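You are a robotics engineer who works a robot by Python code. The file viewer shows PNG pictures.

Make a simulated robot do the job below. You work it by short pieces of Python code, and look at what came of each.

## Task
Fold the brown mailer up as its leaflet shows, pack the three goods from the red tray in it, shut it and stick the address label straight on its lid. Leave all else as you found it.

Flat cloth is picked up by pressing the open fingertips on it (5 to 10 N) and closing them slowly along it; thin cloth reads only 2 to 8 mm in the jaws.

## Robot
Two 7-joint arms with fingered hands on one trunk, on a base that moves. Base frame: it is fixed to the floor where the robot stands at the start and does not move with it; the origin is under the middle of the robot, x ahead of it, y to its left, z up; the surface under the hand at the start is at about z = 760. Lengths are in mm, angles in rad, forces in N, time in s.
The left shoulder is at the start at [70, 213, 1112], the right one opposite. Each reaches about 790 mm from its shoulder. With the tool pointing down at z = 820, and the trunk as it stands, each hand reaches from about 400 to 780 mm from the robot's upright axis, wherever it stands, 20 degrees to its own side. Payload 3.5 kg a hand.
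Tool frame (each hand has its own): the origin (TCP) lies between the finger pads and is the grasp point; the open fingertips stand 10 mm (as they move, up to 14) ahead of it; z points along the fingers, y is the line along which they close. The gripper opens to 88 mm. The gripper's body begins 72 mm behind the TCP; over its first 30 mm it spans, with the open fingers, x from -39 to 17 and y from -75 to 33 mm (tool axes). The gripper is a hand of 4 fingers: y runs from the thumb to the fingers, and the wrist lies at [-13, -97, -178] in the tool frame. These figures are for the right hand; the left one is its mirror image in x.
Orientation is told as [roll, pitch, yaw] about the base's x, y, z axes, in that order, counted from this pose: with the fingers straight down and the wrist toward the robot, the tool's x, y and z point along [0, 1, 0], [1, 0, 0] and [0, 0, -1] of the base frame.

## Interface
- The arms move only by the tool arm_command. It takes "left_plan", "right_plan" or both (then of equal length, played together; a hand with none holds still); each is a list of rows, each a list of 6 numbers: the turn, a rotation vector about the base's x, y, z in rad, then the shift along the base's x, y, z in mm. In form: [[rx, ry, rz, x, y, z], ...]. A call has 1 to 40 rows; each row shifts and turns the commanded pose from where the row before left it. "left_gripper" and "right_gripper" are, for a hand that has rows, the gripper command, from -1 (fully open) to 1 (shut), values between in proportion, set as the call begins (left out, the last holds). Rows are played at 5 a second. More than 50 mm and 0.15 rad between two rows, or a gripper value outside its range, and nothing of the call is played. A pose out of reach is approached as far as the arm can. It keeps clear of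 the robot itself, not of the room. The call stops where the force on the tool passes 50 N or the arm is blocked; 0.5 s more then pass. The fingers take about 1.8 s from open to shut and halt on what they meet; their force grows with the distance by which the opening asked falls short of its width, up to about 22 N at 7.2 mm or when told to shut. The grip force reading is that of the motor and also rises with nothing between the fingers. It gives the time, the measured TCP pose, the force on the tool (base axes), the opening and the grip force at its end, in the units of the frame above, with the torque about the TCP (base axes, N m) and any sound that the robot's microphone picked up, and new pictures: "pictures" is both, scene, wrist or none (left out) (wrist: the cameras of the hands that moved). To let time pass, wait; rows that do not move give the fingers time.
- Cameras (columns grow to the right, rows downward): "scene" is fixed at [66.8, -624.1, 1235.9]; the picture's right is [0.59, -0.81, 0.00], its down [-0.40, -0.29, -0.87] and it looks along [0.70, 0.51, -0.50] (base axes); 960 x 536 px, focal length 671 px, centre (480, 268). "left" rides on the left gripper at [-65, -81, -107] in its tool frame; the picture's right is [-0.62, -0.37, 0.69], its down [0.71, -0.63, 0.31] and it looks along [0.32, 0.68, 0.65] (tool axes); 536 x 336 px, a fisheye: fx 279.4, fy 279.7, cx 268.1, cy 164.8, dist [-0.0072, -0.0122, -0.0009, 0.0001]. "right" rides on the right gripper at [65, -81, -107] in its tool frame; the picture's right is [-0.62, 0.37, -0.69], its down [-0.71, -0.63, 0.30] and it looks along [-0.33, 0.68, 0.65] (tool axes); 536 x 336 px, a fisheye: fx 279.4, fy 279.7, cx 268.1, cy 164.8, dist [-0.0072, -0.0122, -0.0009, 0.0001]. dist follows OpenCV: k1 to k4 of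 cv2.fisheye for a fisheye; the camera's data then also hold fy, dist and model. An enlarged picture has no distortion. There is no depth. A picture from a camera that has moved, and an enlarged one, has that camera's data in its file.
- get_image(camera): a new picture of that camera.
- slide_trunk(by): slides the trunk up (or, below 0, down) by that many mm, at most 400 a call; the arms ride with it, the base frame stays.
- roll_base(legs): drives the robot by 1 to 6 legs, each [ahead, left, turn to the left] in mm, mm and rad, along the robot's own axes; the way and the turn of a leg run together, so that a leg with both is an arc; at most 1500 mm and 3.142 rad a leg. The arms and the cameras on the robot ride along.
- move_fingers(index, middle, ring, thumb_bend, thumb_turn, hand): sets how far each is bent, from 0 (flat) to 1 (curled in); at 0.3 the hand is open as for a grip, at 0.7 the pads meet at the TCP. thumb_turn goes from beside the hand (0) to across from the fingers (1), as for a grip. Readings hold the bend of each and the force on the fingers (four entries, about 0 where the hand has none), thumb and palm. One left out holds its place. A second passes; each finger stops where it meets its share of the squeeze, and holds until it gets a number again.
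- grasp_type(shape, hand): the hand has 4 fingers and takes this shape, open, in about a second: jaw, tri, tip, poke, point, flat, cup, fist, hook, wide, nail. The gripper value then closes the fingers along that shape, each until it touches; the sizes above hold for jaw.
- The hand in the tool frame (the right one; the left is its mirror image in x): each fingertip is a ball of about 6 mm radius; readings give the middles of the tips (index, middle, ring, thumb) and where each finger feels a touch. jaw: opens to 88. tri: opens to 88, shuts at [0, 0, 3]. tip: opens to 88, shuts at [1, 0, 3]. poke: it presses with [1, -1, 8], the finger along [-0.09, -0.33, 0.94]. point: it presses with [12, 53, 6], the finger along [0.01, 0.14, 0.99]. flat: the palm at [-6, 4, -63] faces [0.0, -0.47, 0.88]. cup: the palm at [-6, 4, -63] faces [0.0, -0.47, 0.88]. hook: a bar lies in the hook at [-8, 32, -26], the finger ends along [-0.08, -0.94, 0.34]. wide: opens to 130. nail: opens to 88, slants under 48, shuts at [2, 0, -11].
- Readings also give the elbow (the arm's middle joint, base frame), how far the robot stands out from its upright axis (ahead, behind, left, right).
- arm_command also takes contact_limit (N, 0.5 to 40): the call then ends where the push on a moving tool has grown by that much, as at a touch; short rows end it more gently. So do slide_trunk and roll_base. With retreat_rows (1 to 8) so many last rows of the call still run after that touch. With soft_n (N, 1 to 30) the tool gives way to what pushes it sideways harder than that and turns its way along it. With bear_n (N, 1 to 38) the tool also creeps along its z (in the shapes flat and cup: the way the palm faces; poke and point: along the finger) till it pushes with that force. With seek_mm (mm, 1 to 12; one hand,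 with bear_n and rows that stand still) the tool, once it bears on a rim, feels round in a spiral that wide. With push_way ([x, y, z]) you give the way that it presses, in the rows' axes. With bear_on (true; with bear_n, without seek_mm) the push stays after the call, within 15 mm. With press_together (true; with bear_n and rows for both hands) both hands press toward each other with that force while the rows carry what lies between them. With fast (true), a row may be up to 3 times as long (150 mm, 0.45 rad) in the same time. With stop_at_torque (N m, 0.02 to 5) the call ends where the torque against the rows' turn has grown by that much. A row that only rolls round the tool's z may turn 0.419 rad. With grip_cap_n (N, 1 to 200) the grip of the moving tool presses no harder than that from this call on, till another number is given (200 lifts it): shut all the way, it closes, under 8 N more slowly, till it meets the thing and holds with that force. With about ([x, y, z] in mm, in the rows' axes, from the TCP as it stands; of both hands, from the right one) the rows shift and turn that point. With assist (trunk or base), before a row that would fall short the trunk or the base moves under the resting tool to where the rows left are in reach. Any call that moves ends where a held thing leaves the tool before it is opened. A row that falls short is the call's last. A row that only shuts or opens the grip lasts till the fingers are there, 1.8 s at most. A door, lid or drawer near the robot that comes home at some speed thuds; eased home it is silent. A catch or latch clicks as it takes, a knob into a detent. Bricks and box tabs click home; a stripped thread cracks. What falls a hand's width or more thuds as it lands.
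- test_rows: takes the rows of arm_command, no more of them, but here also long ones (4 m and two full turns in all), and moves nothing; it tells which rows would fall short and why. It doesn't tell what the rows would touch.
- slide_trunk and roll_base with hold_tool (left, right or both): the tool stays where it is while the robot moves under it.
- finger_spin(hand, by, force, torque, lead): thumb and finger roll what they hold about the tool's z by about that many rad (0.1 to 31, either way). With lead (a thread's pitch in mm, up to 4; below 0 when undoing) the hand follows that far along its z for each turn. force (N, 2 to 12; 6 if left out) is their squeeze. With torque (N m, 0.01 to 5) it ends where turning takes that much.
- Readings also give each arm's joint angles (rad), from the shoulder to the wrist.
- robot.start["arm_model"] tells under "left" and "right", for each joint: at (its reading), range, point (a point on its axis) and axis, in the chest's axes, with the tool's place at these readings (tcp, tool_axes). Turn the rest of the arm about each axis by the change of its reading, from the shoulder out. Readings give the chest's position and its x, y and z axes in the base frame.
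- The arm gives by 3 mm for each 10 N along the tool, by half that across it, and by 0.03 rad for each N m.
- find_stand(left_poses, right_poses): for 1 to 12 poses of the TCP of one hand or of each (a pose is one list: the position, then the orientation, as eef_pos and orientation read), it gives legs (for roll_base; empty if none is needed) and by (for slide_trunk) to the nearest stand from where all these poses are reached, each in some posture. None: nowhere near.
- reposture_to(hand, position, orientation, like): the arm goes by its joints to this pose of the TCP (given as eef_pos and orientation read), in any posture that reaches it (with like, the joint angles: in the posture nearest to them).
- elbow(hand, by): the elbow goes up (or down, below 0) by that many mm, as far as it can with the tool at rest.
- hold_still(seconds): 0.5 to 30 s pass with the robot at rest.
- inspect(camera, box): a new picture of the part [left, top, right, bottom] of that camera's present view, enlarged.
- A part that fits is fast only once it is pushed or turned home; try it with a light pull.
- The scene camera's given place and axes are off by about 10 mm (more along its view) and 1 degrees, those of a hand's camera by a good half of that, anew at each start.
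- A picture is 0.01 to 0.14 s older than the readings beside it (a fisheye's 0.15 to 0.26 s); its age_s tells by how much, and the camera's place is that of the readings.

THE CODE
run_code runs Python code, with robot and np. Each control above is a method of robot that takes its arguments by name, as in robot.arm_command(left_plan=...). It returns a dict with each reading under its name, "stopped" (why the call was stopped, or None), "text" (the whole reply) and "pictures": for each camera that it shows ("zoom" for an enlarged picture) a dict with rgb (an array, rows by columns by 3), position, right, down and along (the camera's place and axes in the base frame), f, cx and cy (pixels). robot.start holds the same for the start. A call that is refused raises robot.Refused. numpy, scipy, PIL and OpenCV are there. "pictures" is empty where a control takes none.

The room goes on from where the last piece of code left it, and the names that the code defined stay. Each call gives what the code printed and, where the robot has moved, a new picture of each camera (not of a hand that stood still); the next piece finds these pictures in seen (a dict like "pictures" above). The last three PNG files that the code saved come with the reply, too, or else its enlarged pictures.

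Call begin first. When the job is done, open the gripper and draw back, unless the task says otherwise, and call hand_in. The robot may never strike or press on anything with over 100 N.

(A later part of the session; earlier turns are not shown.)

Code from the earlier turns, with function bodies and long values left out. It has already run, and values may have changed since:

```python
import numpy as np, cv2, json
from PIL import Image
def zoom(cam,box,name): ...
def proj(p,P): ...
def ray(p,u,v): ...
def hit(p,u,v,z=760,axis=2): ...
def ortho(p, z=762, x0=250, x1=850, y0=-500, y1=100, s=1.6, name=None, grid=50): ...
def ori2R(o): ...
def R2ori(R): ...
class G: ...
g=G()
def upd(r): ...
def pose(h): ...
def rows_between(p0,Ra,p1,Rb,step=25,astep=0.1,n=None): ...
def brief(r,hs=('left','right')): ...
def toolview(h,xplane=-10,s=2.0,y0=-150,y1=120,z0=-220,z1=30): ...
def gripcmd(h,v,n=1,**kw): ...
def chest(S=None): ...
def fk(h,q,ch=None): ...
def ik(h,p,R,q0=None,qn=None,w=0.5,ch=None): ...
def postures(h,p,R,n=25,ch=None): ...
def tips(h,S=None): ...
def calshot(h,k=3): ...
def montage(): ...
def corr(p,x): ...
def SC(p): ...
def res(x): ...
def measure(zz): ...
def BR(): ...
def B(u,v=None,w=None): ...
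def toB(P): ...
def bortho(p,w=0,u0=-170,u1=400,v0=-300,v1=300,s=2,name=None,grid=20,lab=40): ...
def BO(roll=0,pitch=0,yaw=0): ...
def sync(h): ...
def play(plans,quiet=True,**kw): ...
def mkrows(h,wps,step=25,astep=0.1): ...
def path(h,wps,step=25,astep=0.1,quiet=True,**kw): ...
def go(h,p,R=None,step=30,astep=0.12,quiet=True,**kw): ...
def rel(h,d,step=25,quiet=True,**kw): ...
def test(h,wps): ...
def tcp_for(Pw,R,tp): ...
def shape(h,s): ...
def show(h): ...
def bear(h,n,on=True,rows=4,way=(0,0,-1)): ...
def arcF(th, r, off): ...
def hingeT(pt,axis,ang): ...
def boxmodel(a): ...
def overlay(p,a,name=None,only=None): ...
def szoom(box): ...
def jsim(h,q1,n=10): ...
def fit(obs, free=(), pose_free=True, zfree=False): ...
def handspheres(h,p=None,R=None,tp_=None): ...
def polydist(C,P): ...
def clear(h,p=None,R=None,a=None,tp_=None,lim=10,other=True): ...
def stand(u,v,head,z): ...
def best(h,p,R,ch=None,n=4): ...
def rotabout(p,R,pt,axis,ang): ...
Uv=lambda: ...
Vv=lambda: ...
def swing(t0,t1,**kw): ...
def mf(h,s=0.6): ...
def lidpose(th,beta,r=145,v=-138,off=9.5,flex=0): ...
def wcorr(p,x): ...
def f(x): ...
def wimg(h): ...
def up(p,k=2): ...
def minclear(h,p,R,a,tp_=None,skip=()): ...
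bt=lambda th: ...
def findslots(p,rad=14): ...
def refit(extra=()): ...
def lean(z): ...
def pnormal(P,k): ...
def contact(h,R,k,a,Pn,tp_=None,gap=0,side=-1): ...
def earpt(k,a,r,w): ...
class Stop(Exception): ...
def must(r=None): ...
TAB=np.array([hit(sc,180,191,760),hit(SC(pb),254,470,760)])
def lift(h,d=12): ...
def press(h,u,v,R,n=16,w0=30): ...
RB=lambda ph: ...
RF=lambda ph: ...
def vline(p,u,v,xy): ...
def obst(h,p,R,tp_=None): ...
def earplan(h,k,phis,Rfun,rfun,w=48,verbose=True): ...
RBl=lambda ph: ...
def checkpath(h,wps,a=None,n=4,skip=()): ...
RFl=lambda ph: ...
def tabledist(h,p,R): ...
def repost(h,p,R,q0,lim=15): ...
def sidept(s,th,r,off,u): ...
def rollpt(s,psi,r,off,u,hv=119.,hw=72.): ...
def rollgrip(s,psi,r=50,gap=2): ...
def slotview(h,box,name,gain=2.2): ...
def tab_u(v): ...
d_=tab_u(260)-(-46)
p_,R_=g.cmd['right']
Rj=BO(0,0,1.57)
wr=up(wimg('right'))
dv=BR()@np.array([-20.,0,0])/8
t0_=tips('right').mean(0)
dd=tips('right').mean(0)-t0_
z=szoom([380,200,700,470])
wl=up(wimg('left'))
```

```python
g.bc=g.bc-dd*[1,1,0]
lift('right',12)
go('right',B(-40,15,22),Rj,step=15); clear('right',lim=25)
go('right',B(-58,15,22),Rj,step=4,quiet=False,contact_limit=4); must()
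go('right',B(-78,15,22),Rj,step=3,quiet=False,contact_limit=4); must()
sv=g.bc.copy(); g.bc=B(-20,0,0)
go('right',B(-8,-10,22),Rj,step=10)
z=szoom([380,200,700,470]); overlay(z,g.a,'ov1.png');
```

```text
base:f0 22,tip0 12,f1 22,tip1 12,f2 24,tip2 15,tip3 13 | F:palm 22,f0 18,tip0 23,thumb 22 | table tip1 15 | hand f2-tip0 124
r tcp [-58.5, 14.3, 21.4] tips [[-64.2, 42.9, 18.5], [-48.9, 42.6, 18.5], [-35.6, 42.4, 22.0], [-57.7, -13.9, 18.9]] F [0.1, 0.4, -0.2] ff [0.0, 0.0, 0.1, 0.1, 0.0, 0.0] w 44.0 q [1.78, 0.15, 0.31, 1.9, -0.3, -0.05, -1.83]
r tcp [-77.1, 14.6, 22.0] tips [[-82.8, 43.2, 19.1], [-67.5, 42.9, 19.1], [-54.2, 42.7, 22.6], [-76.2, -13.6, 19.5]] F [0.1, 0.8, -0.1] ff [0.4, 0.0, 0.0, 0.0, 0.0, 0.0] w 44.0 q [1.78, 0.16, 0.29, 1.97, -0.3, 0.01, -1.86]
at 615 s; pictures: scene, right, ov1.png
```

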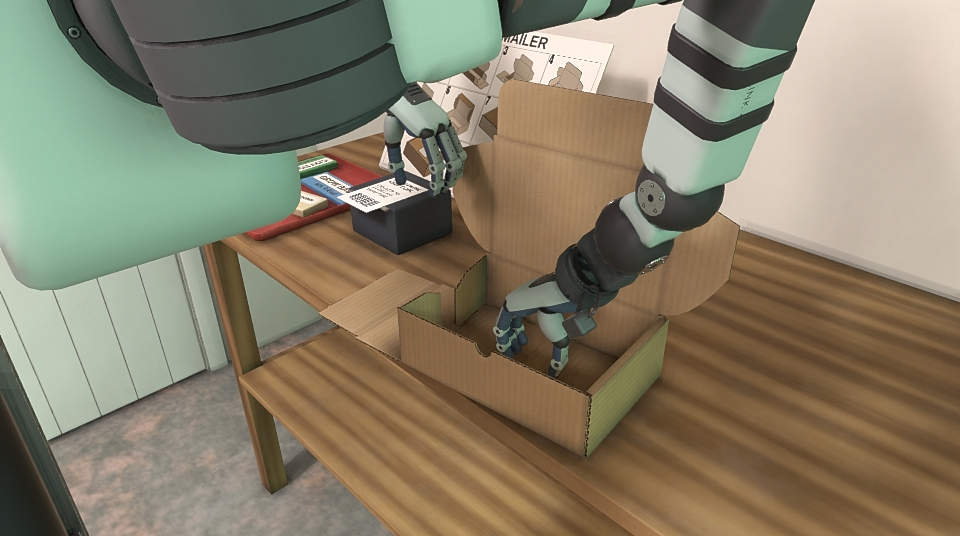

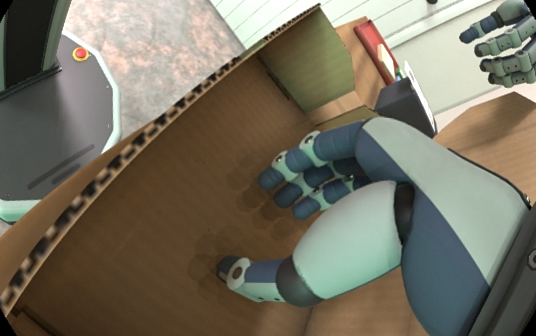

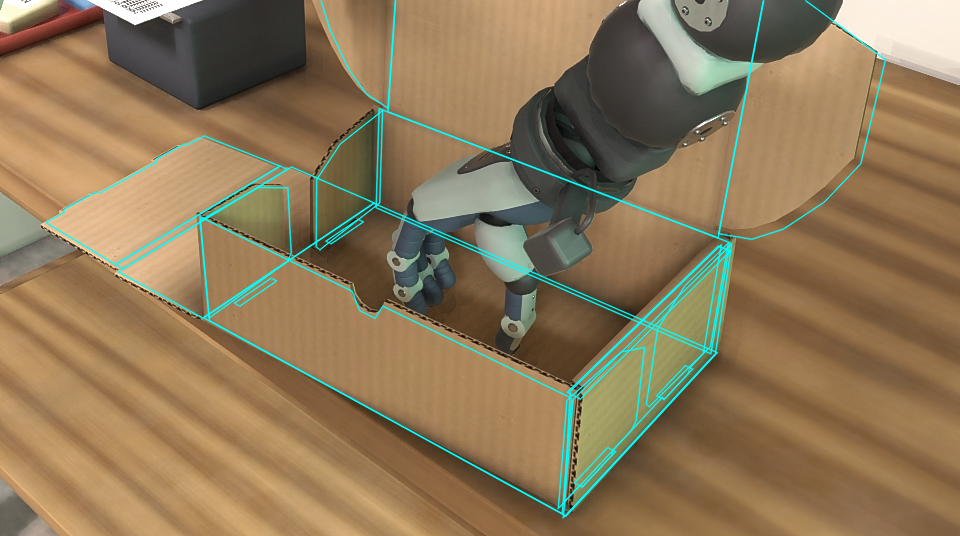

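```python
fit([(z,'Il',11,(42,226)),(z,'Il',2,(203,136)),(z,'F',6,(200,213)),(z,'F',2,(385,301)),(z,'Or',3,(580,391)),(z,'Or',2,(731,241)),(z,'B',2,(376,110))],free=('F','B'))
Rj=BO(0,0,1.57); press('right',-8,-48,Rj,n=18,w0=22)
print(tab_u(260))
shape('left','flat'); TFl=np.array(g.S['left_fingertips']); print(TFl)
for ya in (-1.0,-1.2):
    Rs=BO(0,-0.25,ya); tp=TFl[2]
    P_=tcp_for(B(-62,258,-30),Rs,tp)
    print(ya,((TFl-tp)@Rs.T@BR()).round().tolist(),tabledist('left',P_,Rs),obst('left',P_,Rs)); o=postures('left',P_,Rs,n=6)
z=szoom([370,200,690,470]); overlay(z,g.a,'ov1.png');
```

```text
bc [ 580.  -313.7  763. ] yaw -3.23 {'F': np.float64(90.3), 'B': np.float64(88.6)} res [ 1.3 -1.9 -1.6 -0.3  0.8  1.5  0.8  1.  -0.9  1.8  0.3 -1.1 -0.7 -1.1]
r tcp [-7.7, -47.5, 8.6] tips [[-12.5, -18.7, 5.8], [0.7, -19.2, 5.9], [15.4, -19.5, 9.2], [-7.5, -75.9, 5.7]] F [-2.6, -1.1, 16.4] ff [2.1, 7.1, 0.0, 0.0, 7.1, 0.1] w 44.9 q [1.76, 0.26, 0.24, 1.74, -0.33, -0.26, -1.89]
-42.70461004096682
[[ -8.8  79.2 -19.9]
 [  9.7  84.4 -11.3]
 [ 27.1  79.4 -17. ]
 [-38.2  45.  -38.2]]
-1.0 [[-31.0, -19.0, 3.0], [-11.0, -15.0, -4.0], [0.0, 0.0, 0.0], [-76.0, -3.0, 12.0]] (np.float64(12.3), 'tip2') (163, 'label:f2')
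[-0.6  -0.01 -2.38  1.85  1.45  0.27  2.98] elbow [199.  68. 938.] margin 0.02
[ 0.83  1.09  0.48  1.91 -0.98  0.06 -2.38] elbow [ 490.  242. 1077.] margin 0.49
[ 0.9   1.02  0.34  1.9  -1.08  0.1  -2.35] elbow [ 506.  228. 1072.] margin 0.38
[ 0.9   1.01  0.33  1.9  -1.09  0.11 -2.34] elbow [ 507.  227. 1071.] margin 0.37
-1.2 [[-34.0, -12.0, 3.0], [-14.0, -12.0, -4.0], [0.0, 0.0, 0.0], [-75.0, 12.0, 12.0]] (np.float64(12.3), 'tip2') (159, 'label:f2')
[ 0.96  1.18  0.51  1.87 -0.71 -0.13 -2.41] elbow [ 489.  254. 1102.] margin 0.59
[ 1.08  1.04  0.25  1.85 -0.91 -0.07 -2.33] elbow [ 519.  230. 1096.] margin 0.55
[ 1.1   0.99  0.18  1.84 -0.98 -0.05 -2.3 ] elbow [ 529.  220. 1093.] margin 0.48
at 620 s; pictures: scene, right, left, ov1.png
```

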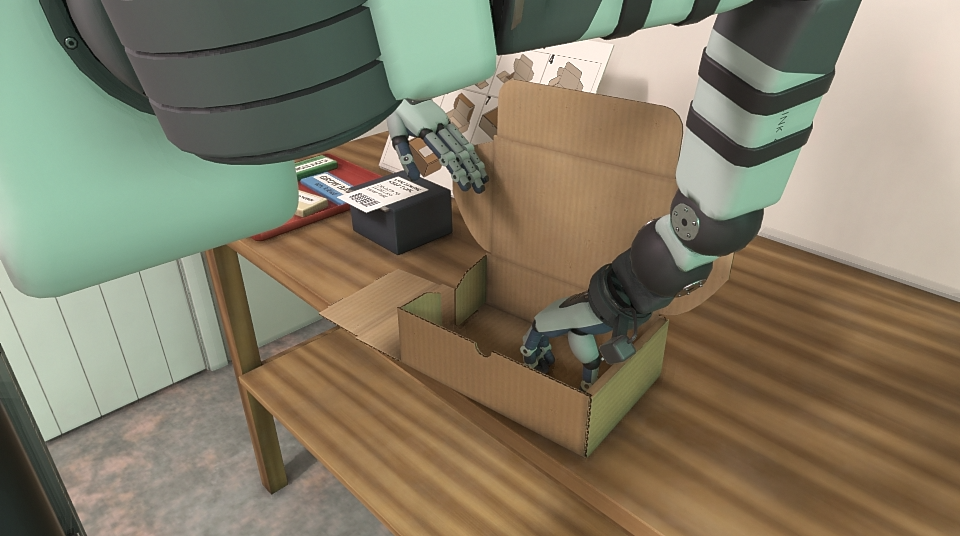

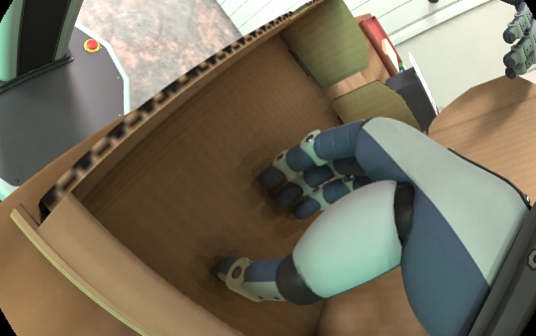

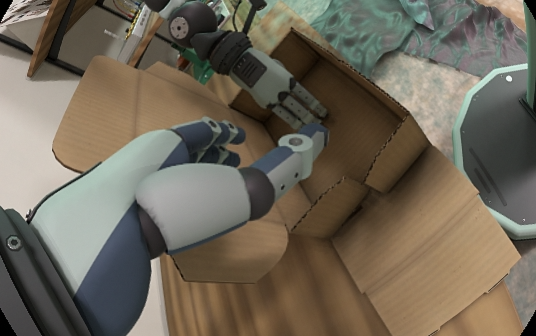

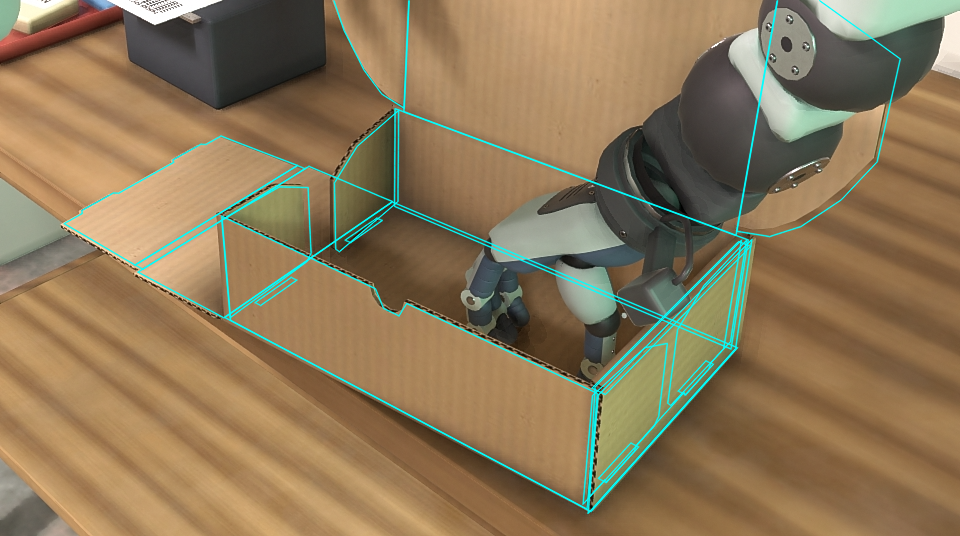

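```python
Rs=BO(0,-0.25,-1.2); tp=TFl[2]
wp=[(tcp_for(B(-30,250,110),Rs,tp),Rs),(tcp_for(B(-82,308,30),Rs,tp),Rs),(tcp_for(B(-82,305,-30),Rs,tp),Rs),(tcp_for(B(-61,258,-30),Rs,tp),Rs)]
checkpath('left',wp[:3]); print([tabledist('left',*w_) for w_ in wp])
for w_ in wp[:3]:
    path('left',[w_],step=20,quiet=False); must()
    if g.S['left_joint angles'][1]>1.45:
        upd(robot.elbow(hand='left',by=40)); show('left')
tp=np.array(g.S['left_fingertips'][2])
path('left',[(tcp_for(B(-61,258,-28),Rs,tp),Rs)],step=7,quiet=False,contact_limit=4); must()
path('left',[(tcp_for(B(-61,256,-5),Rs,tp),Rs),(tcp_for(B(-56,248,22),Rs,tp),Rs)],step=6,quiet=False,contact_limit=5); must()
z=szoom([290,200,610,450]); g.a.update(Ol=14,Sl=4,Il=2); overlay(z,g.a,'ov1.png');
```

```text
[(26.6, 'Il:tip1@2'), (128.0, 'label:f2@1'), (159.0, 'hand@0')]
every row is in reach
[(np.float64(102.2), 'tip1'), (np.float64(49.8), 'tip2'), (np.float64(38.7), 'tip2'), (np.float64(11.3), 'tip2')]
l tcp [-82.9, 308.6, 74.1] tips [[-65.4, 236.8, 115.0], [-44.0, 235.4, 111.5], [-29.5, 249.2, 113.0], [-100.9, 262.1, 123.9]] F [-0.2, 0.6, 0.1] ff [0.0, 0.0, 0.1, 0.1, 0.0, 0.1] w 0.2 q [2.48, 1.28, -0.68, 2.35, -0.44, -0.1, -2.38]
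l tcp [-134.8, 365.6, -6.0] tips [[-117.4, 293.8, 34.9], [-96.0, 292.4, 31.4], [-81.5, 306.2, 32.9], [-152.9, 319.2, 43.8]] F [0.2, -0.1, -0.2] ff [0.0, 0.0, 0.0, 0.0, 0.0, 0.1] w 0.2 q [2.35, 1.52, -0.74, 2.05, -0.45, -0.3, -2.56]
l tcp [-134.5, 365.2, -5.5] tips [[-117.2, 293.4, 35.4], [-95.8, 292.0, 31.9], [-81.3, 305.8, 33.4], [-152.7, 318.8, 44.3]] F [-0.3, 0.5, 1.0] ff [0.0, 0.0, 0.1, 0.0, 0.0, 0.1] w 0.2 q [2.35, 1.52, -0.74, 2.05, -0.45, -0.3, -2.56]
l tcp [-133.2, 362.6, -66.1] tips [[-116.4, 290.8, -24.9], [-95.0, 289.3, -28.3], [-80.4, 303.0, -26.9], [-151.7, 316.5, -16.2]] F [0.2, 0.0, -0.1] ff [0.0, 0.1, 0.0, 0.0, 0.0, 0.1] w 0.2 q [2.48, 1.81, -0.68, 1.83, -0.15, -0.37, -2.69]
l tcp [-133.6, 362.6, -65.8] tips [[-116.8, 290.8, -24.6], [-95.4, 289.2, -28.0], [-80.8, 302.9, -26.6], [-152.1, 316.5, -15.9]] F [-0.6, 0.4, -0.1] ff [0.1, 0.0, 0.0, 0.0, 0.0, 0.0] w 0.2 q [2.48, 1.81, -0.68, 1.84, -0.16, -0.37, -2.68]
l tcp [-113.4, 317.1, -67.1] tips [[-96.6, 245.3, -25.9], [-75.2, 243.7, -29.3], [-60.6, 257.4, -27.9], [-131.9, 271.0, -17.2]] F [0.7, 0.6, 0.2] ff [0.0, 0.0, 0.1, 0.0, 0.0, 0.1] w 0.2 q [2.61, 1.9, -0.68, 1.89, -0.02, -0.23, -2.71]
l tcp [-109.8, 307.3, -15.6] tips [[-93.1, 235.4, 25.3], [-72.9, 233.6, 20.5], [-57.1, 247.4, 23.3], [-128.4, 261.1, 34.2]] F [-0.4, 0.4, -0.9] ff [0.0, 1.4, 0.1, 0.0, 0.1, 0.1] w 0.2 q [2.52, 1.72, -0.64, 2.1, -0.12, -0.14, -2.62]
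at 632 s; pictures: scene, left, ov1.png
```

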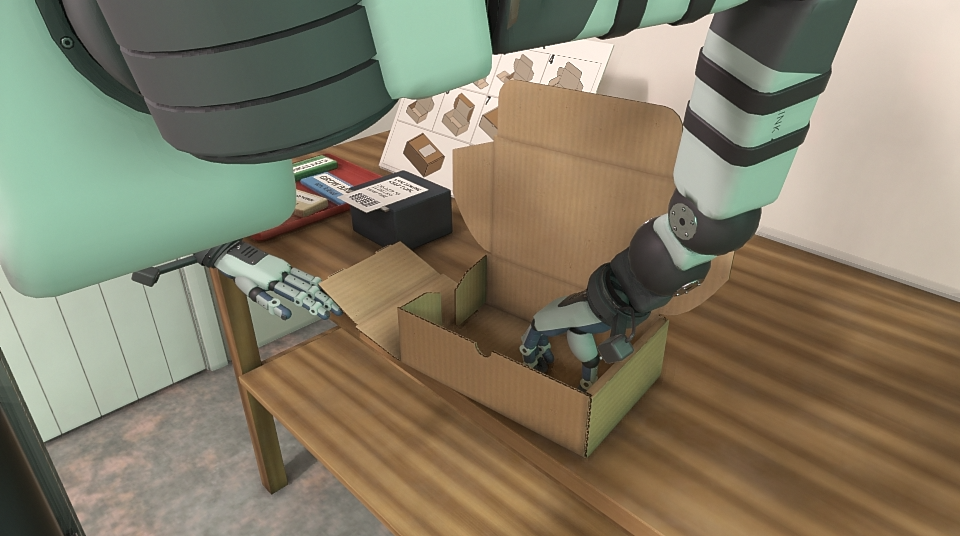

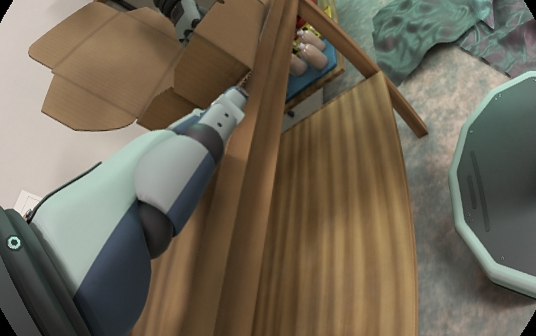

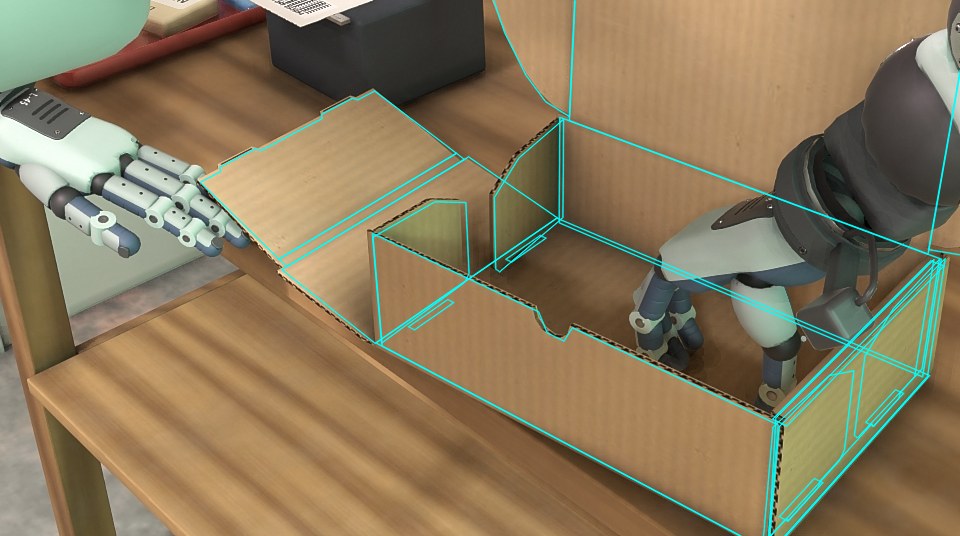

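```python
tp=np.array(g.S['left_fingertips'][1])
Rs2=BO(0,-0.25,-1.5)
w0=[(tcp_for(B(-45,230,29),Rs,tp),Rs),(tcp_for(sidept(1,25,112,8.5,-25),Rs2,tp),Rs2)]
arc=[[(tcp_for(sidept(1,x,112,8.5,-15),Rs2,tp),Rs2) for x in (th-6,th)] for th in (40,55,70,82,92)]
test('left',w0+sum(arc,[])); print([obst('left',*w_) for w_ in w0])
path('left',w0,step=6,astep=0.05,quiet=False,contact_limit=4); must()
for a_ in arc:
    path('left',a_,step=8,quiet=False,contact_limit=4); must()
    if np.linalg.norm(g.S['left_force'])>3.5: raise Stop('force')
z=szoom([350,160,670,440]); g.a.update(Ol=88,Sl=8,Il=2,eFl=90); overlay(z,g.a,'ov1.png'); show('right')
wr=wimg('right'); Image.fromarray(up(wr)['rgb']).save('a.png')
```

```text
left hand would fall short: row 11, 12 (row 11: joint 1 at its end (1 is at the shoulder); short by 9.0 mm and 0.0 rad; another posture of the arm reaches the last pose; with assist the robot looks for a place from which the rows are in reach)
[(118, 'label:f2'), (75, 'label:palm')]
l tcp [-39.3, 306.7, 1.6] tips [[-44.4, 233.1, 42.7], [-23.4, 226.7, 39.4], [-6.4, 234.2, 40.9], [-70.7, 267.9, 51.3]] F [0.2, 0.1, -0.2] ff [0.1, 1.2, 0.0, 0.0, 0.0, 0.0] w 0.2 q [2.85, 1.87, -0.39, 1.92, 0.6, -0.32, -2.7]
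l tcp [-29.4, 294.5, 26.0] tips [[-34.3, 220.8, 67.0], [-14.6, 213.1, 62.3], [3.7, 222.0, 65.1], [-60.7, 255.6, 75.7]] F [-0.2, 1.1, -1.2] ff [0.0, 1.4, 0.0, 0.0, 0.0, 0.1] w 0.2 q [2.86, 1.88, -0.3, 1.98, 0.68, -0.27, -2.64]
l tcp [-28.7, 275.6, 49.5] tips [[-33.6, 201.8, 90.5], [-13.9, 193.4, 89.2], [4.4, 203.0, 88.6], [-60.0, 236.6, 99.2]] F [0.3, 0.4, -0.7] ff [0.1, 1.1, 0.0, 0.0, 0.0, 0.0] w 0.2 q [2.88, 1.87, -0.28, 2.08, 0.69, -0.22, -2.55]
l tcp [-29.6, 249.9, 63.7] tips [[-34.4, 176.1, 104.7], [-14.6, 168.8, 100.2], [3.6, 177.4, 102.8], [-60.8, 210.9, 113.4]] F [0.0, 1.1, -0.2] ff [0.0, 1.2, 0.1, 0.0, 0.0, 0.1] w 0.2 q [2.94, 1.95, -0.26, 2.15, 0.78, -0.13, -2.48]
l tcp [-30.6, 228.0, 71.8] tips [[-35.8, 154.3, 112.9], [-16.4, 145.8, 108.4], [2.3, 155.3, 110.8], [-61.8, 189.4, 121.7]] F [0.0, 1.4, 0.9] ff [0.1, 0.8, 0.1, 0.0, 0.1, 0.0] w 0.2 q [2.96, 2.3, 0.02, 2.16, 1.23, 0.01, -2.5]
  >> left hand out of reach, approached as far as the arm can: row 1 (row 1: joint 1 at its end (1 is at the shoulder); short by 5.0 mm and 0.0 rad)
l tcp [-30.5, 228.4, 71.6] tips [[-35.5, 154.8, 112.9], [-15.7, 146.9, 110.4], [2.5, 155.8, 110.8], [-61.7, 189.8, 121.6]] F [-0.1, 0.4, -0.4] ff [0.0, 0.8, 0.1, 0.0, 0.0, 0.0] w 0.2 q [2.96, 2.3, 0.02, 2.15, 1.22, 0.01, -2.51]
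Traceback (most recent call last):
  File "code95", line 8, in <module>
    path('left',a_,step=8,quiet=False,contact_limit=4); must()
                                                        ~~~~^^
  File "code62", line 3, in must
    if not g.ok: raise Stop('stopped')
                 ^^^^^^^^^^^^^^^^^^^^^
Stop: stopped
at 644 s; pictures: scene, left
```

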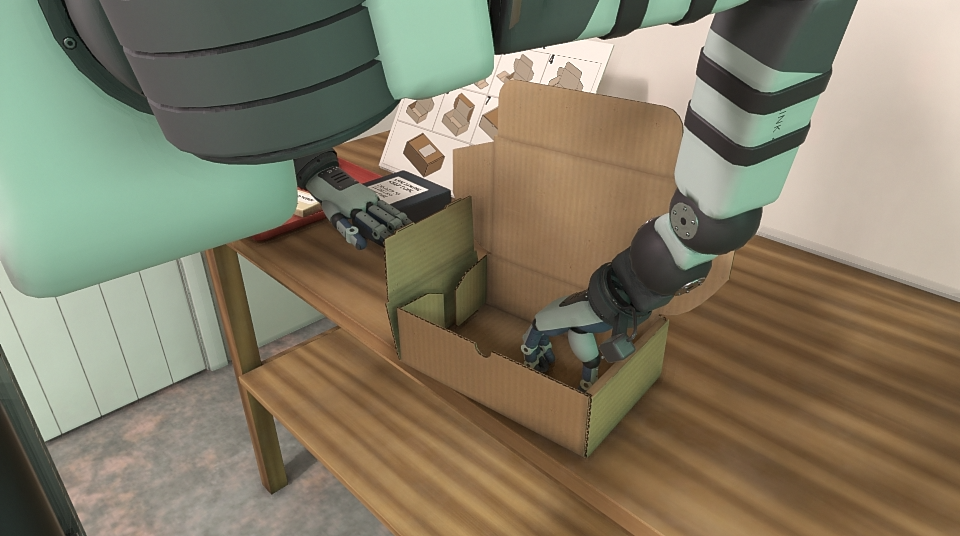

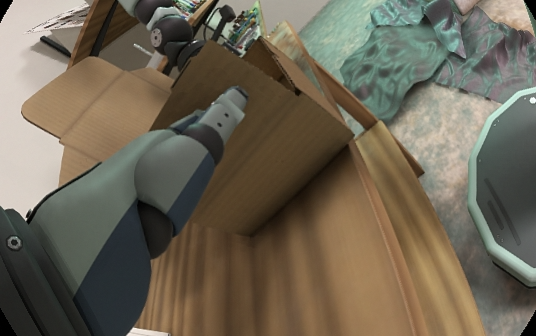

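```python
print(g.S['left_elbow'],toB(g.S['left_elbow']).round())
sync('left')
path('left',[(tcp_for(B(-20,200,100),Rs2,tp),Rs2),(tcp_for(B(-30,255,105),Rs2,tp),Rs2)],step=12,quiet=False); must()
g.a.update(Ol=57,Sl=2,Il=0)
print(toB(g.S['left_elbow']).round())
repost('left',tcp_for(B(-15,245,125),Rs2,tp),Rs2,[2.0,0.8,-0.2,1.9,-0.7,-0.4,-2.1],lim=10)
z=szoom([300,160,620,440]); overlay(z,g.a,'ov1.png');
```

```text
[385.6, 230.4, 999.1] [-225.  532.  236.]
l tcp [-44.0, 335.9, 69.8] tips [[-48.9, 262.1, 110.6], [-28.8, 255.0, 107.1], [-10.9, 263.3, 108.8], [-75.3, 296.8, 119.3]] F [0.2, 0.6, -0.9] ff [0.1, 0.1, 0.0, 0.0, 0.0, 0.1] w 0.2 q [2.53, 2.11, 0.39, 2.05, 1.15, -0.3, -2.72]
[-269.  577.  302.]
repost [ 2.15  0.83 -0.47  2.1  -0.74 -0.39 -2.14] 0.0 clear 38.1
l tcp [-29.4, 326.6, 88.4] tips [[-34.3, 252.8, 129.3], [-14.2, 245.7, 125.6], [3.7, 253.9, 127.2], [-60.6, 287.7, 138.1]] F [0.7, -0.1, 0.4] ff [0.1, 0.0, 0.1, 0.1, 0.0, 0.0] w 0.2 q [2.16, 0.83, -0.48, 2.11, -0.74, -0.4, -2.14]
at 650 s; pictures: scene, left, ov1.png
```

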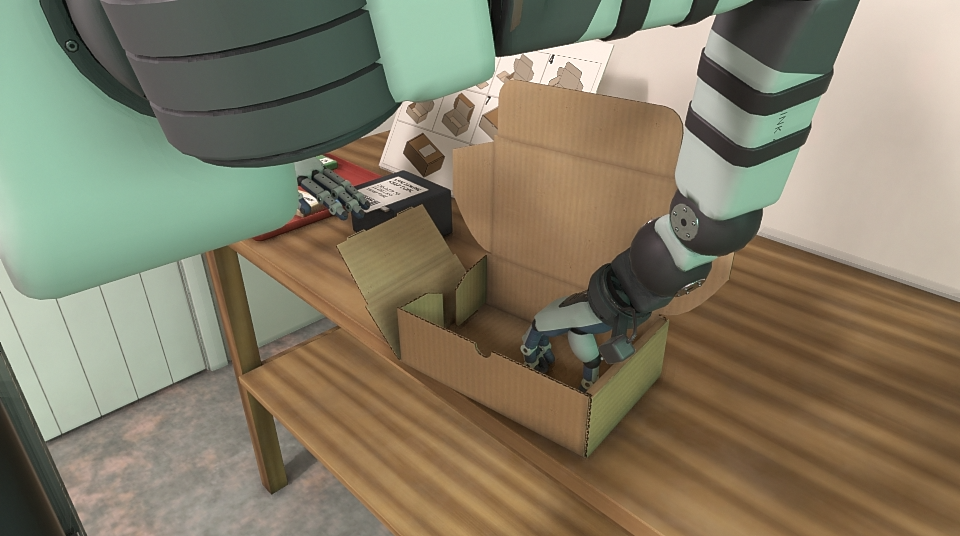

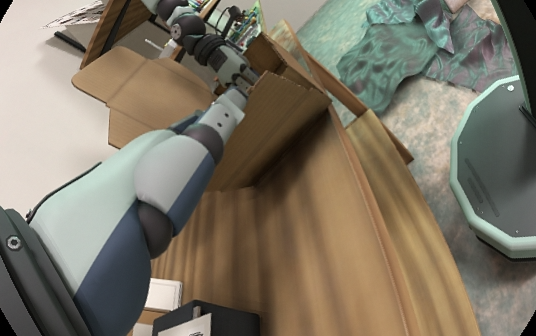

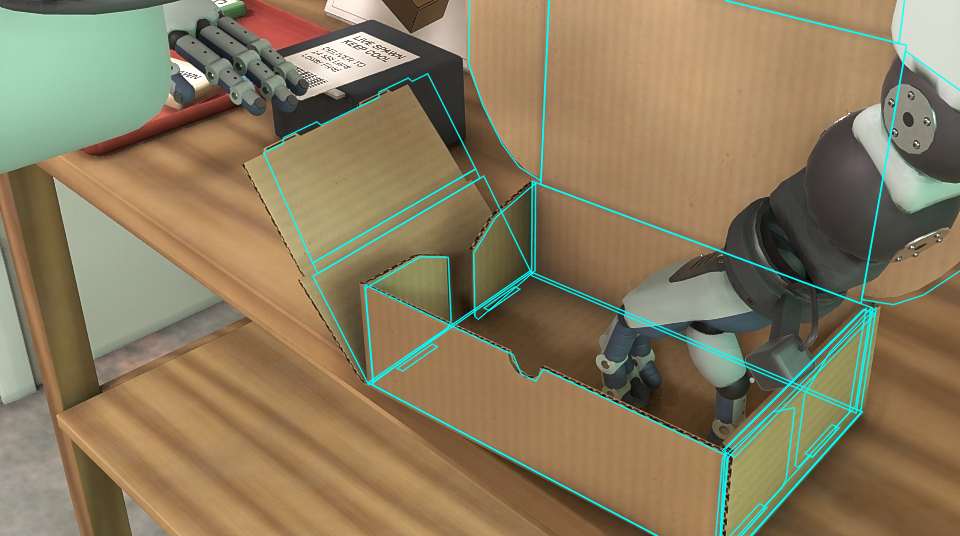

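```python
g.a.update(Ol=52)
tp=np.array([9.7,84,-11.3])
w0=[(tcp_for(B(-15,245,72),Rs2,tp),Rs2),(tcp_for(sidept(1,46,112,8.5,-15),Rs2,tp),Rs2)]
arc=[[(tcp_for(sidept(1,x,112,8.5,-15),Rs2,tp),Rs2) for x in (th-6,th)] for th in (58,70,82,92)]
rl=[]
for ps in (20,40,60,78,95):
    R_=BO(0,np.interp(ps,[0,95],[-0.25,0.05]),-1.5)
    rl.append([(tcp_for(rollpt(1,x,np.interp(x,[0,40],[48,53]),9,-10),R_,tp),R_) for x in (ps-10,ps)])
t_=robot.test_rows(left_plan=[list(map(float,x)) for x in mkrows('left',w0+sum(arc+rl,[]),2000,3)])['text']; print(t_[:200])
if 'every row' not in t_: raise Stop('reach')
path('left',w0,step=10,quiet=False,contact_limit=4); must()
for a_ in arc:
    path('left',a_,step=8,quiet=False,contact_limit=4); must()
z=szoom([350,160,670,440]); g.a.update(Ol=88,Sl=8,Il=2,eFl=90); overlay(z,g.a,'ov1.png')
for a_ in rl:
    path('left',a_,step=7,quiet=False,contact_limit=5); must()
z=szoom([370,220,610,420]); g.a.update(Ol=90,Sl=85,Il=3); overlay(z,g.a,'ov2.png'); Image.fromarray(z['rgb']).save('a.png'); show('right')
```

```text
every row is in reach
left fingertips at the last pose, as now bent (base frame): [[554.0, -246.0, 850.0], [573.0, -253.0, 845.0], [592.0, -246.0, 849.0], [530.0, -213.0, 871.0]]
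l tcp [-30.2, 282.4, 42.3] tips [[-35.2, 209.0, 83.9], [-15.1, 201.9, 80.3], [2.9, 210.1, 81.9], [-61.5, 243.9, 92.3]] F [0.3, 0.2, -0.2] ff [0.0, 0.3, 0.0, 0.0, 0.0, 0.1] w 0.2 q [1.88, 0.83, -0.19, 2.05, -0.7, -0.24, -2.16]
l tcp [-29.6, 267.4, 57.8] tips [[-34.6, 194.0, 99.4], [-14.5, 186.9, 95.9], [3.5, 195.2, 97.5], [-60.9, 228.9, 107.7]] F [0.4, 0.1, -0.6] ff [0.0, 0.5, 0.0, 0.1, 0.0, 0.0] w 0.2 q [1.93, 0.8, -0.19, 2.12, -0.69, -0.2, -2.14]
l tcp [-27.4, 246.2, 68.4] tips [[-32.6, 172.4, 109.3], [-12.6, 163.8, 106.0], [5.4, 173.5, 107.4], [-58.8, 207.4, 118.0]] F [0.4, 1.6, -0.5] ff [0.0, 0.7, 0.0, 0.0, 0.0, 0.0] w 0.2 q [1.96, 0.76, -0.17, 2.17, -0.66, -0.14, -2.12]
l tcp [-29.0, 223.9, 77.8] tips [[-34.2, 150.1, 118.7], [-15.2, 142.7, 114.5], [3.8, 151.1, 116.8], [-60.4, 185.1, 127.5]] F [-0.3, 0.2, -0.4] ff [0.0, 0.7, 0.0, 0.0, 0.0, 0.0] w 0.2 q [1.97, 0.71, -0.12, 2.22, -0.65, -0.07, -2.09]
l tcp [-30.7, 204.6, 78.4] tips [[-36.0, 130.9, 119.3], [-16.4, 123.7, 114.9], [2.1, 131.9, 117.4], [-62.1, 165.8, 128.1]] F [0.6, 0.5, -1.2] ff [0.1, 1.5, 0.0, 0.1, 0.1, 0.0] w 0.2 q [1.95, 0.68, -0.06, 2.23, -0.64, -0.02, -2.06]
l tcp [-26.0, 190.2, 95.8] tips [[-30.9, 114.4, 132.8], [-10.5, 106.6, 130.6], [7.1, 115.5, 130.5], [-57.0, 148.8, 143.6]] F [-0.7, 1.2, 0.3] ff [0.0, 1.3, 0.0, 0.1, 0.1, 0.0] w 0.2 q [2.03, 0.6, -0.03, 2.28, -0.58, 0.05, -1.96]
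l tcp [-25.4, 173.1, 97.2] tips [[-30.1, 95.1, 129.4], [-10.2, 88.1, 125.2], [7.9, 96.5, 127.3], [-56.3, 128.7, 142.3]] F [-0.7, 1.9, 1.8] ff [0.0, 2.1, 0.0, 0.1, 0.1, 0.1] w 0.2 q [2.05, 0.5, 0.03, 2.3, -0.52, 0.14, -1.85]
l tcp [-26.4, 158.9, 90.2] tips [[-31.0, 79.0, 117.2], [-12.0, 72.5, 111.4], [7.0, 80.4, 114.9], [-57.0, 111.7, 132.6]] F [-0.6, 2.0, 0.9] ff [0.1, 1.7, 0.0, 0.1, 0.0, 0.0] w 0.2 q [2.04, 0.4, 0.09, 2.29, -0.46, 0.21, -1.74]
l tcp [-25.0, 151.2, 79.3] tips [[-29.3, 69.9, 101.9], [-9.5, 62.0, 96.8], [8.7, 71.6, 99.5], [-55.4, 101.6, 119.1]] F [-0.2, 1.9, 1.7] ff [0.1, 1.8, 0.0, 0.0, 0.1, 0.0] w 0.2 q [2.02, 0.33, 0.13, 2.27, -0.41, 0.25, -1.66]
l tcp [-26.1, 148.9, 70.2] tips [[-30.8, 66.5, 88.2], [-10.6, 60.1, 83.0], [7.2, 68.1, 85.8], [-56.7, 97.4, 107.2]] F [0.7, -0.3, 2.3] ff [0.1, 1.8, 0.1, 0.1, 0.1, 0.0] w 0.2 q [2.0, 0.26, 0.16, 2.24, -0.35, 0.28, -1.58]
r tcp [-5.7, -45.7, 10.4] tips [[-11.0, -17.5, 7.9], [4.3, -17.8, 7.9], [17.5, -17.8, 11.0], [-5.1, -74.9, 7.6]] F [-0.6, 1.5, 16.8] ff [2.2, 6.9, 0.0, 0.0, 7.7, 0.0] w 44.2 q [1.77, 0.26, 0.24, 1.74, -0.33, -0.25, -1.89]
at 665 s; pictures: scene, left, ov1.png, ov2.png, a.png
```

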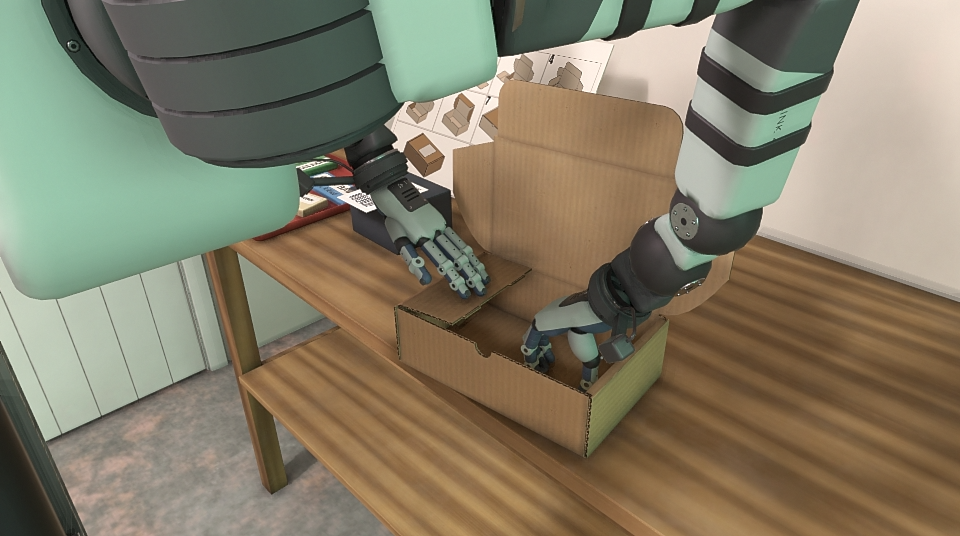

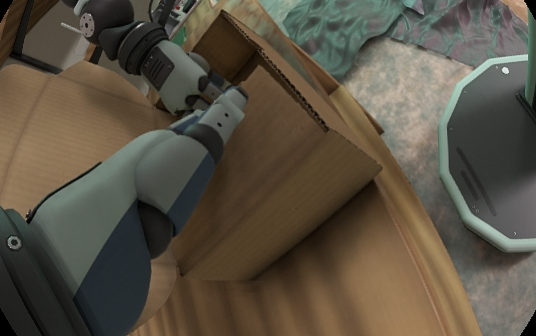

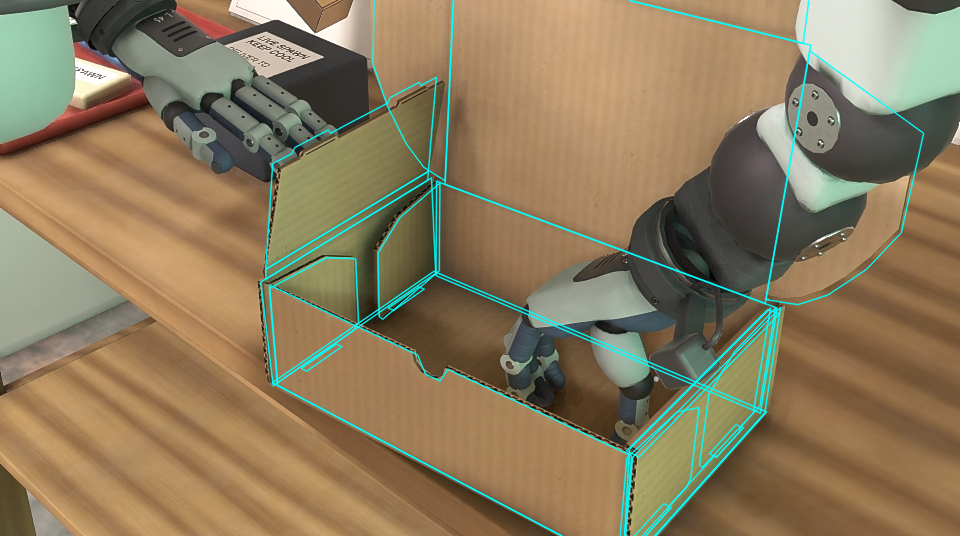

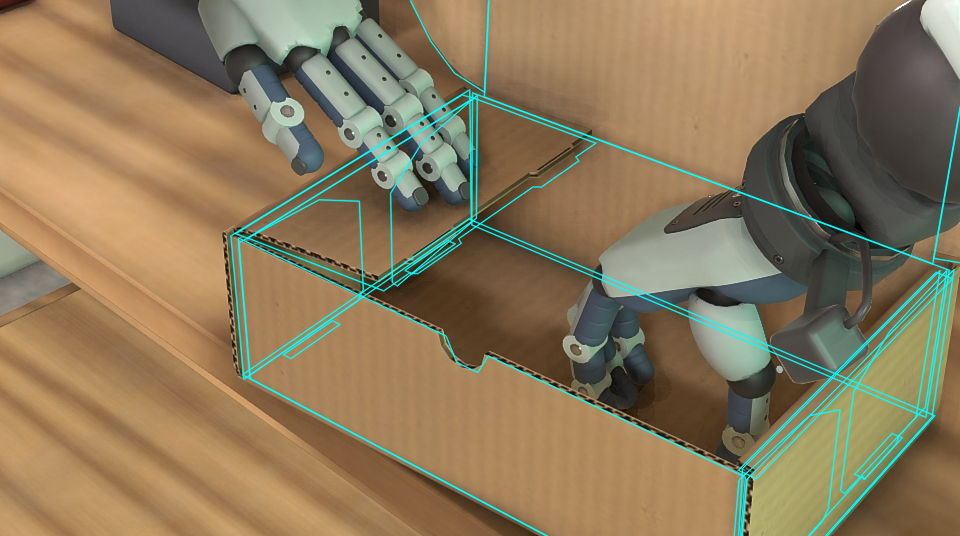

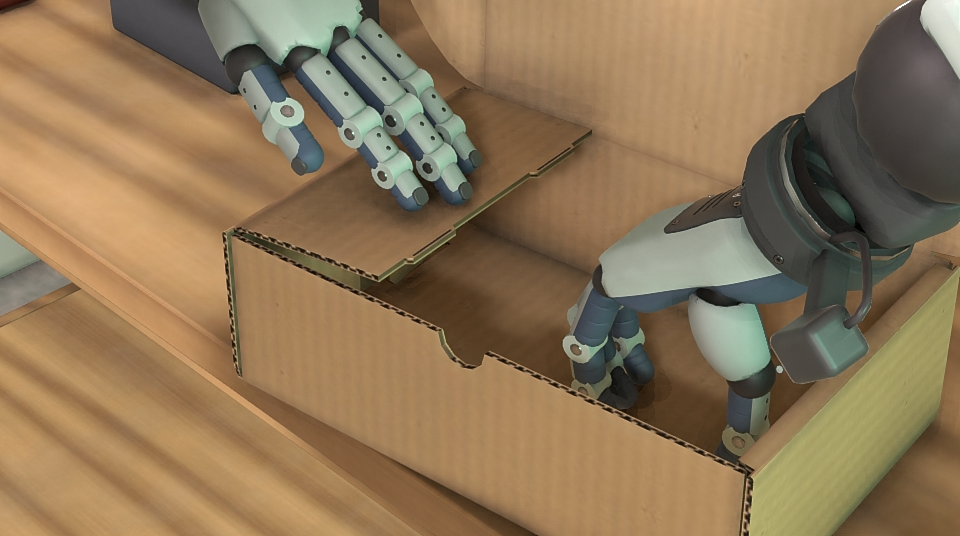

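```python
show('left'); show('right')
print(g.a, g.bc, g.byaw)
print(rollgrip(1,108,r=50,gap=6), rollgrip(-1,108,r=50,gap=6))
print(toB(rollgrip(1,108,r=50,gap=6)[0]))
```

```text
l tcp [-26.1, 148.9, 70.2] tips [[-30.8, 66.5, 88.2], [-10.6, 60.1, 83.0], [7.2, 68.1, 85.8], [-56.7, 97.4, 107.2]] F [0.7, -0.3, 2.3] ff [0.1, 1.8, 0.1, 0.1, 0.1, 0.0] w 0.2 q [2.0, 0.26, 0.16, 2.24, -0.35, 0.28, -1.58]
r tcp [-5.7, -45.7, 10.4] tips [[-11.0, -17.5, 7.9], [4.3, -17.8, 7.9], [17.5, -17.8, 11.0], [-5.1, -74.9, 7.6]] F [-0.6, 1.5, 16.8] ff [2.2, 6.9, 0.0, 0.0, 7.7, 0.0] w 44.2 q [1.77, 0.26, 0.24, 1.74, -0.33, -0.25, -1.89]
{'F': np.float64(90.32296931641736), 'B': np.float64(88.56980133922107), 'L': -3, 'Wr': np.float64(0.5148603865681058), 'eFr': 90, 'eBr': 90, 'eBl': 97, 'eFl': 90, 'Or': 90, 'Sr': 90, 'Ir': 90, 'Ol': 90, 'Sl': 85, 'Il': 3} [ 579.96511844 -313.73558707  763.        ] -0.056338298062143466
(array([ 594.62992402, -213.54576346,  829.84781371]), np.float64(-0.3474264811052785)) (array([ 565.30031286, -413.92541067,  829.84781371]), np.float64(-0.3474264811052785))
[  9.         100.85661742  66.84781371]
at 665 s; pictures: none, as the robot has not moved
```

```python
def rollgrip(s,psi,r=50,gap=2):
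    ps=np.radians(psi); fv=115.3-r*np.sin(ps)+8.2*np.cos(ps); fw=71.5+r*np.cos(ps)+8.2*np.sin(ps)
    tv=130.5+gap; sep=tv-fv
    return B(-9,s*(tv+fv)/2,fw+3),1-(sep-12)/44
h='left'
print(mf(h,2))
tp=np.array([9.7,84,-11.3]); R=BO(0,0,-1.5)
print(R2ori(g.cmd[h][1]), R2ori(R))
wps=[(tcp_for(B(*p),R,tp),R) for p in [(-10,72,110),(-10,105,140),(-10,150,165)]]
print(test(h,wps))
path(h,wps,step=15); show(h)
if not g.ok:
    print('stopped'); 
im=szoom([330,130,680,400])
```

```text
[ 0.66 -0.12  1.52]
[ 0.         0.05      -1.5563383] [ 0.         0.        -1.5563383]
every row is in reach
None
l tcp [-26.0, 233.0, 153.4] tips [[-30.5, 151.5, 174.9], [-10.6, 144.7, 169.3], [7.4, 153.1, 172.6], [-56.6, 183.1, 192.5]] F [-0.5, 0.9, 0.4] ff [0.0, 0.0, 0.1, 0.1, 0.0, 0.1] w 0.2 q [2.44, 0.51, -0.18, 2.44, -0.38, -0.02, -1.79]
at 670 s; pictures: scene, left, 615_zoom.png
```

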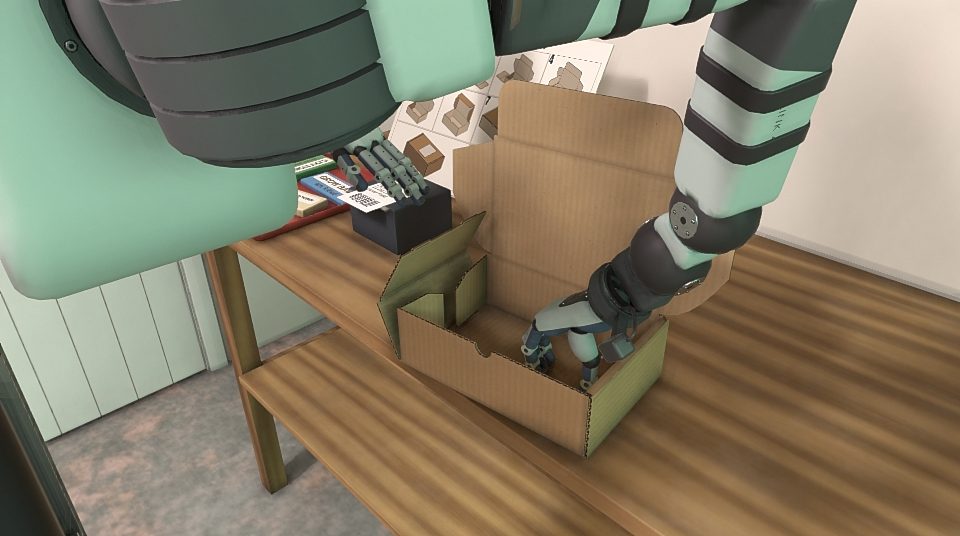

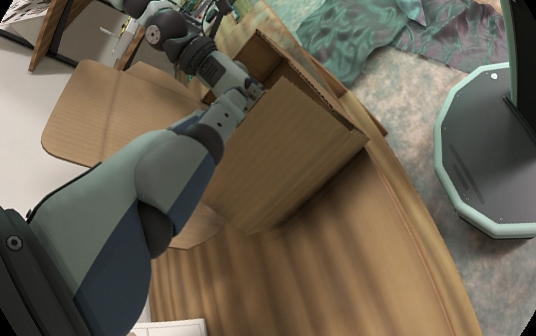

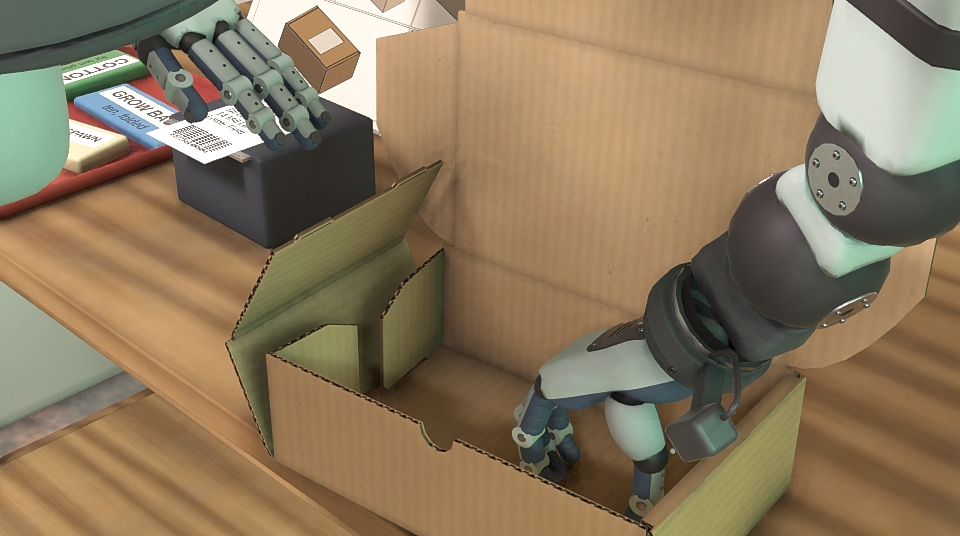

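```python
h='left'
shape(h,'jaw'); gripcmd(h,-1); sync(h); show(h)
z=szoom([330,170,560,400])
a=dict(g.a); a.update(Ol=62,Sl=60,Il=5)
overlay(z,a,'ov.png')
```

```text
l tcp [-26.3, 232.7, 153.5] tips [[-27.8, 182.8, 151.2], [-14.5, 183.7, 148.9], [-0.3, 185.3, 153.3], [-30.1, 282.9, 152.7]] F [-0.9, -0.1, 0.3] ff [0.1, 0.0, 0.0, 0.1, 0.0, 0.0] w 83.2 q [2.44, 0.51, -0.18, 2.44, -0.38, -0.02, -1.79]
at 671 s; pictures: scene, left, ov.png
```

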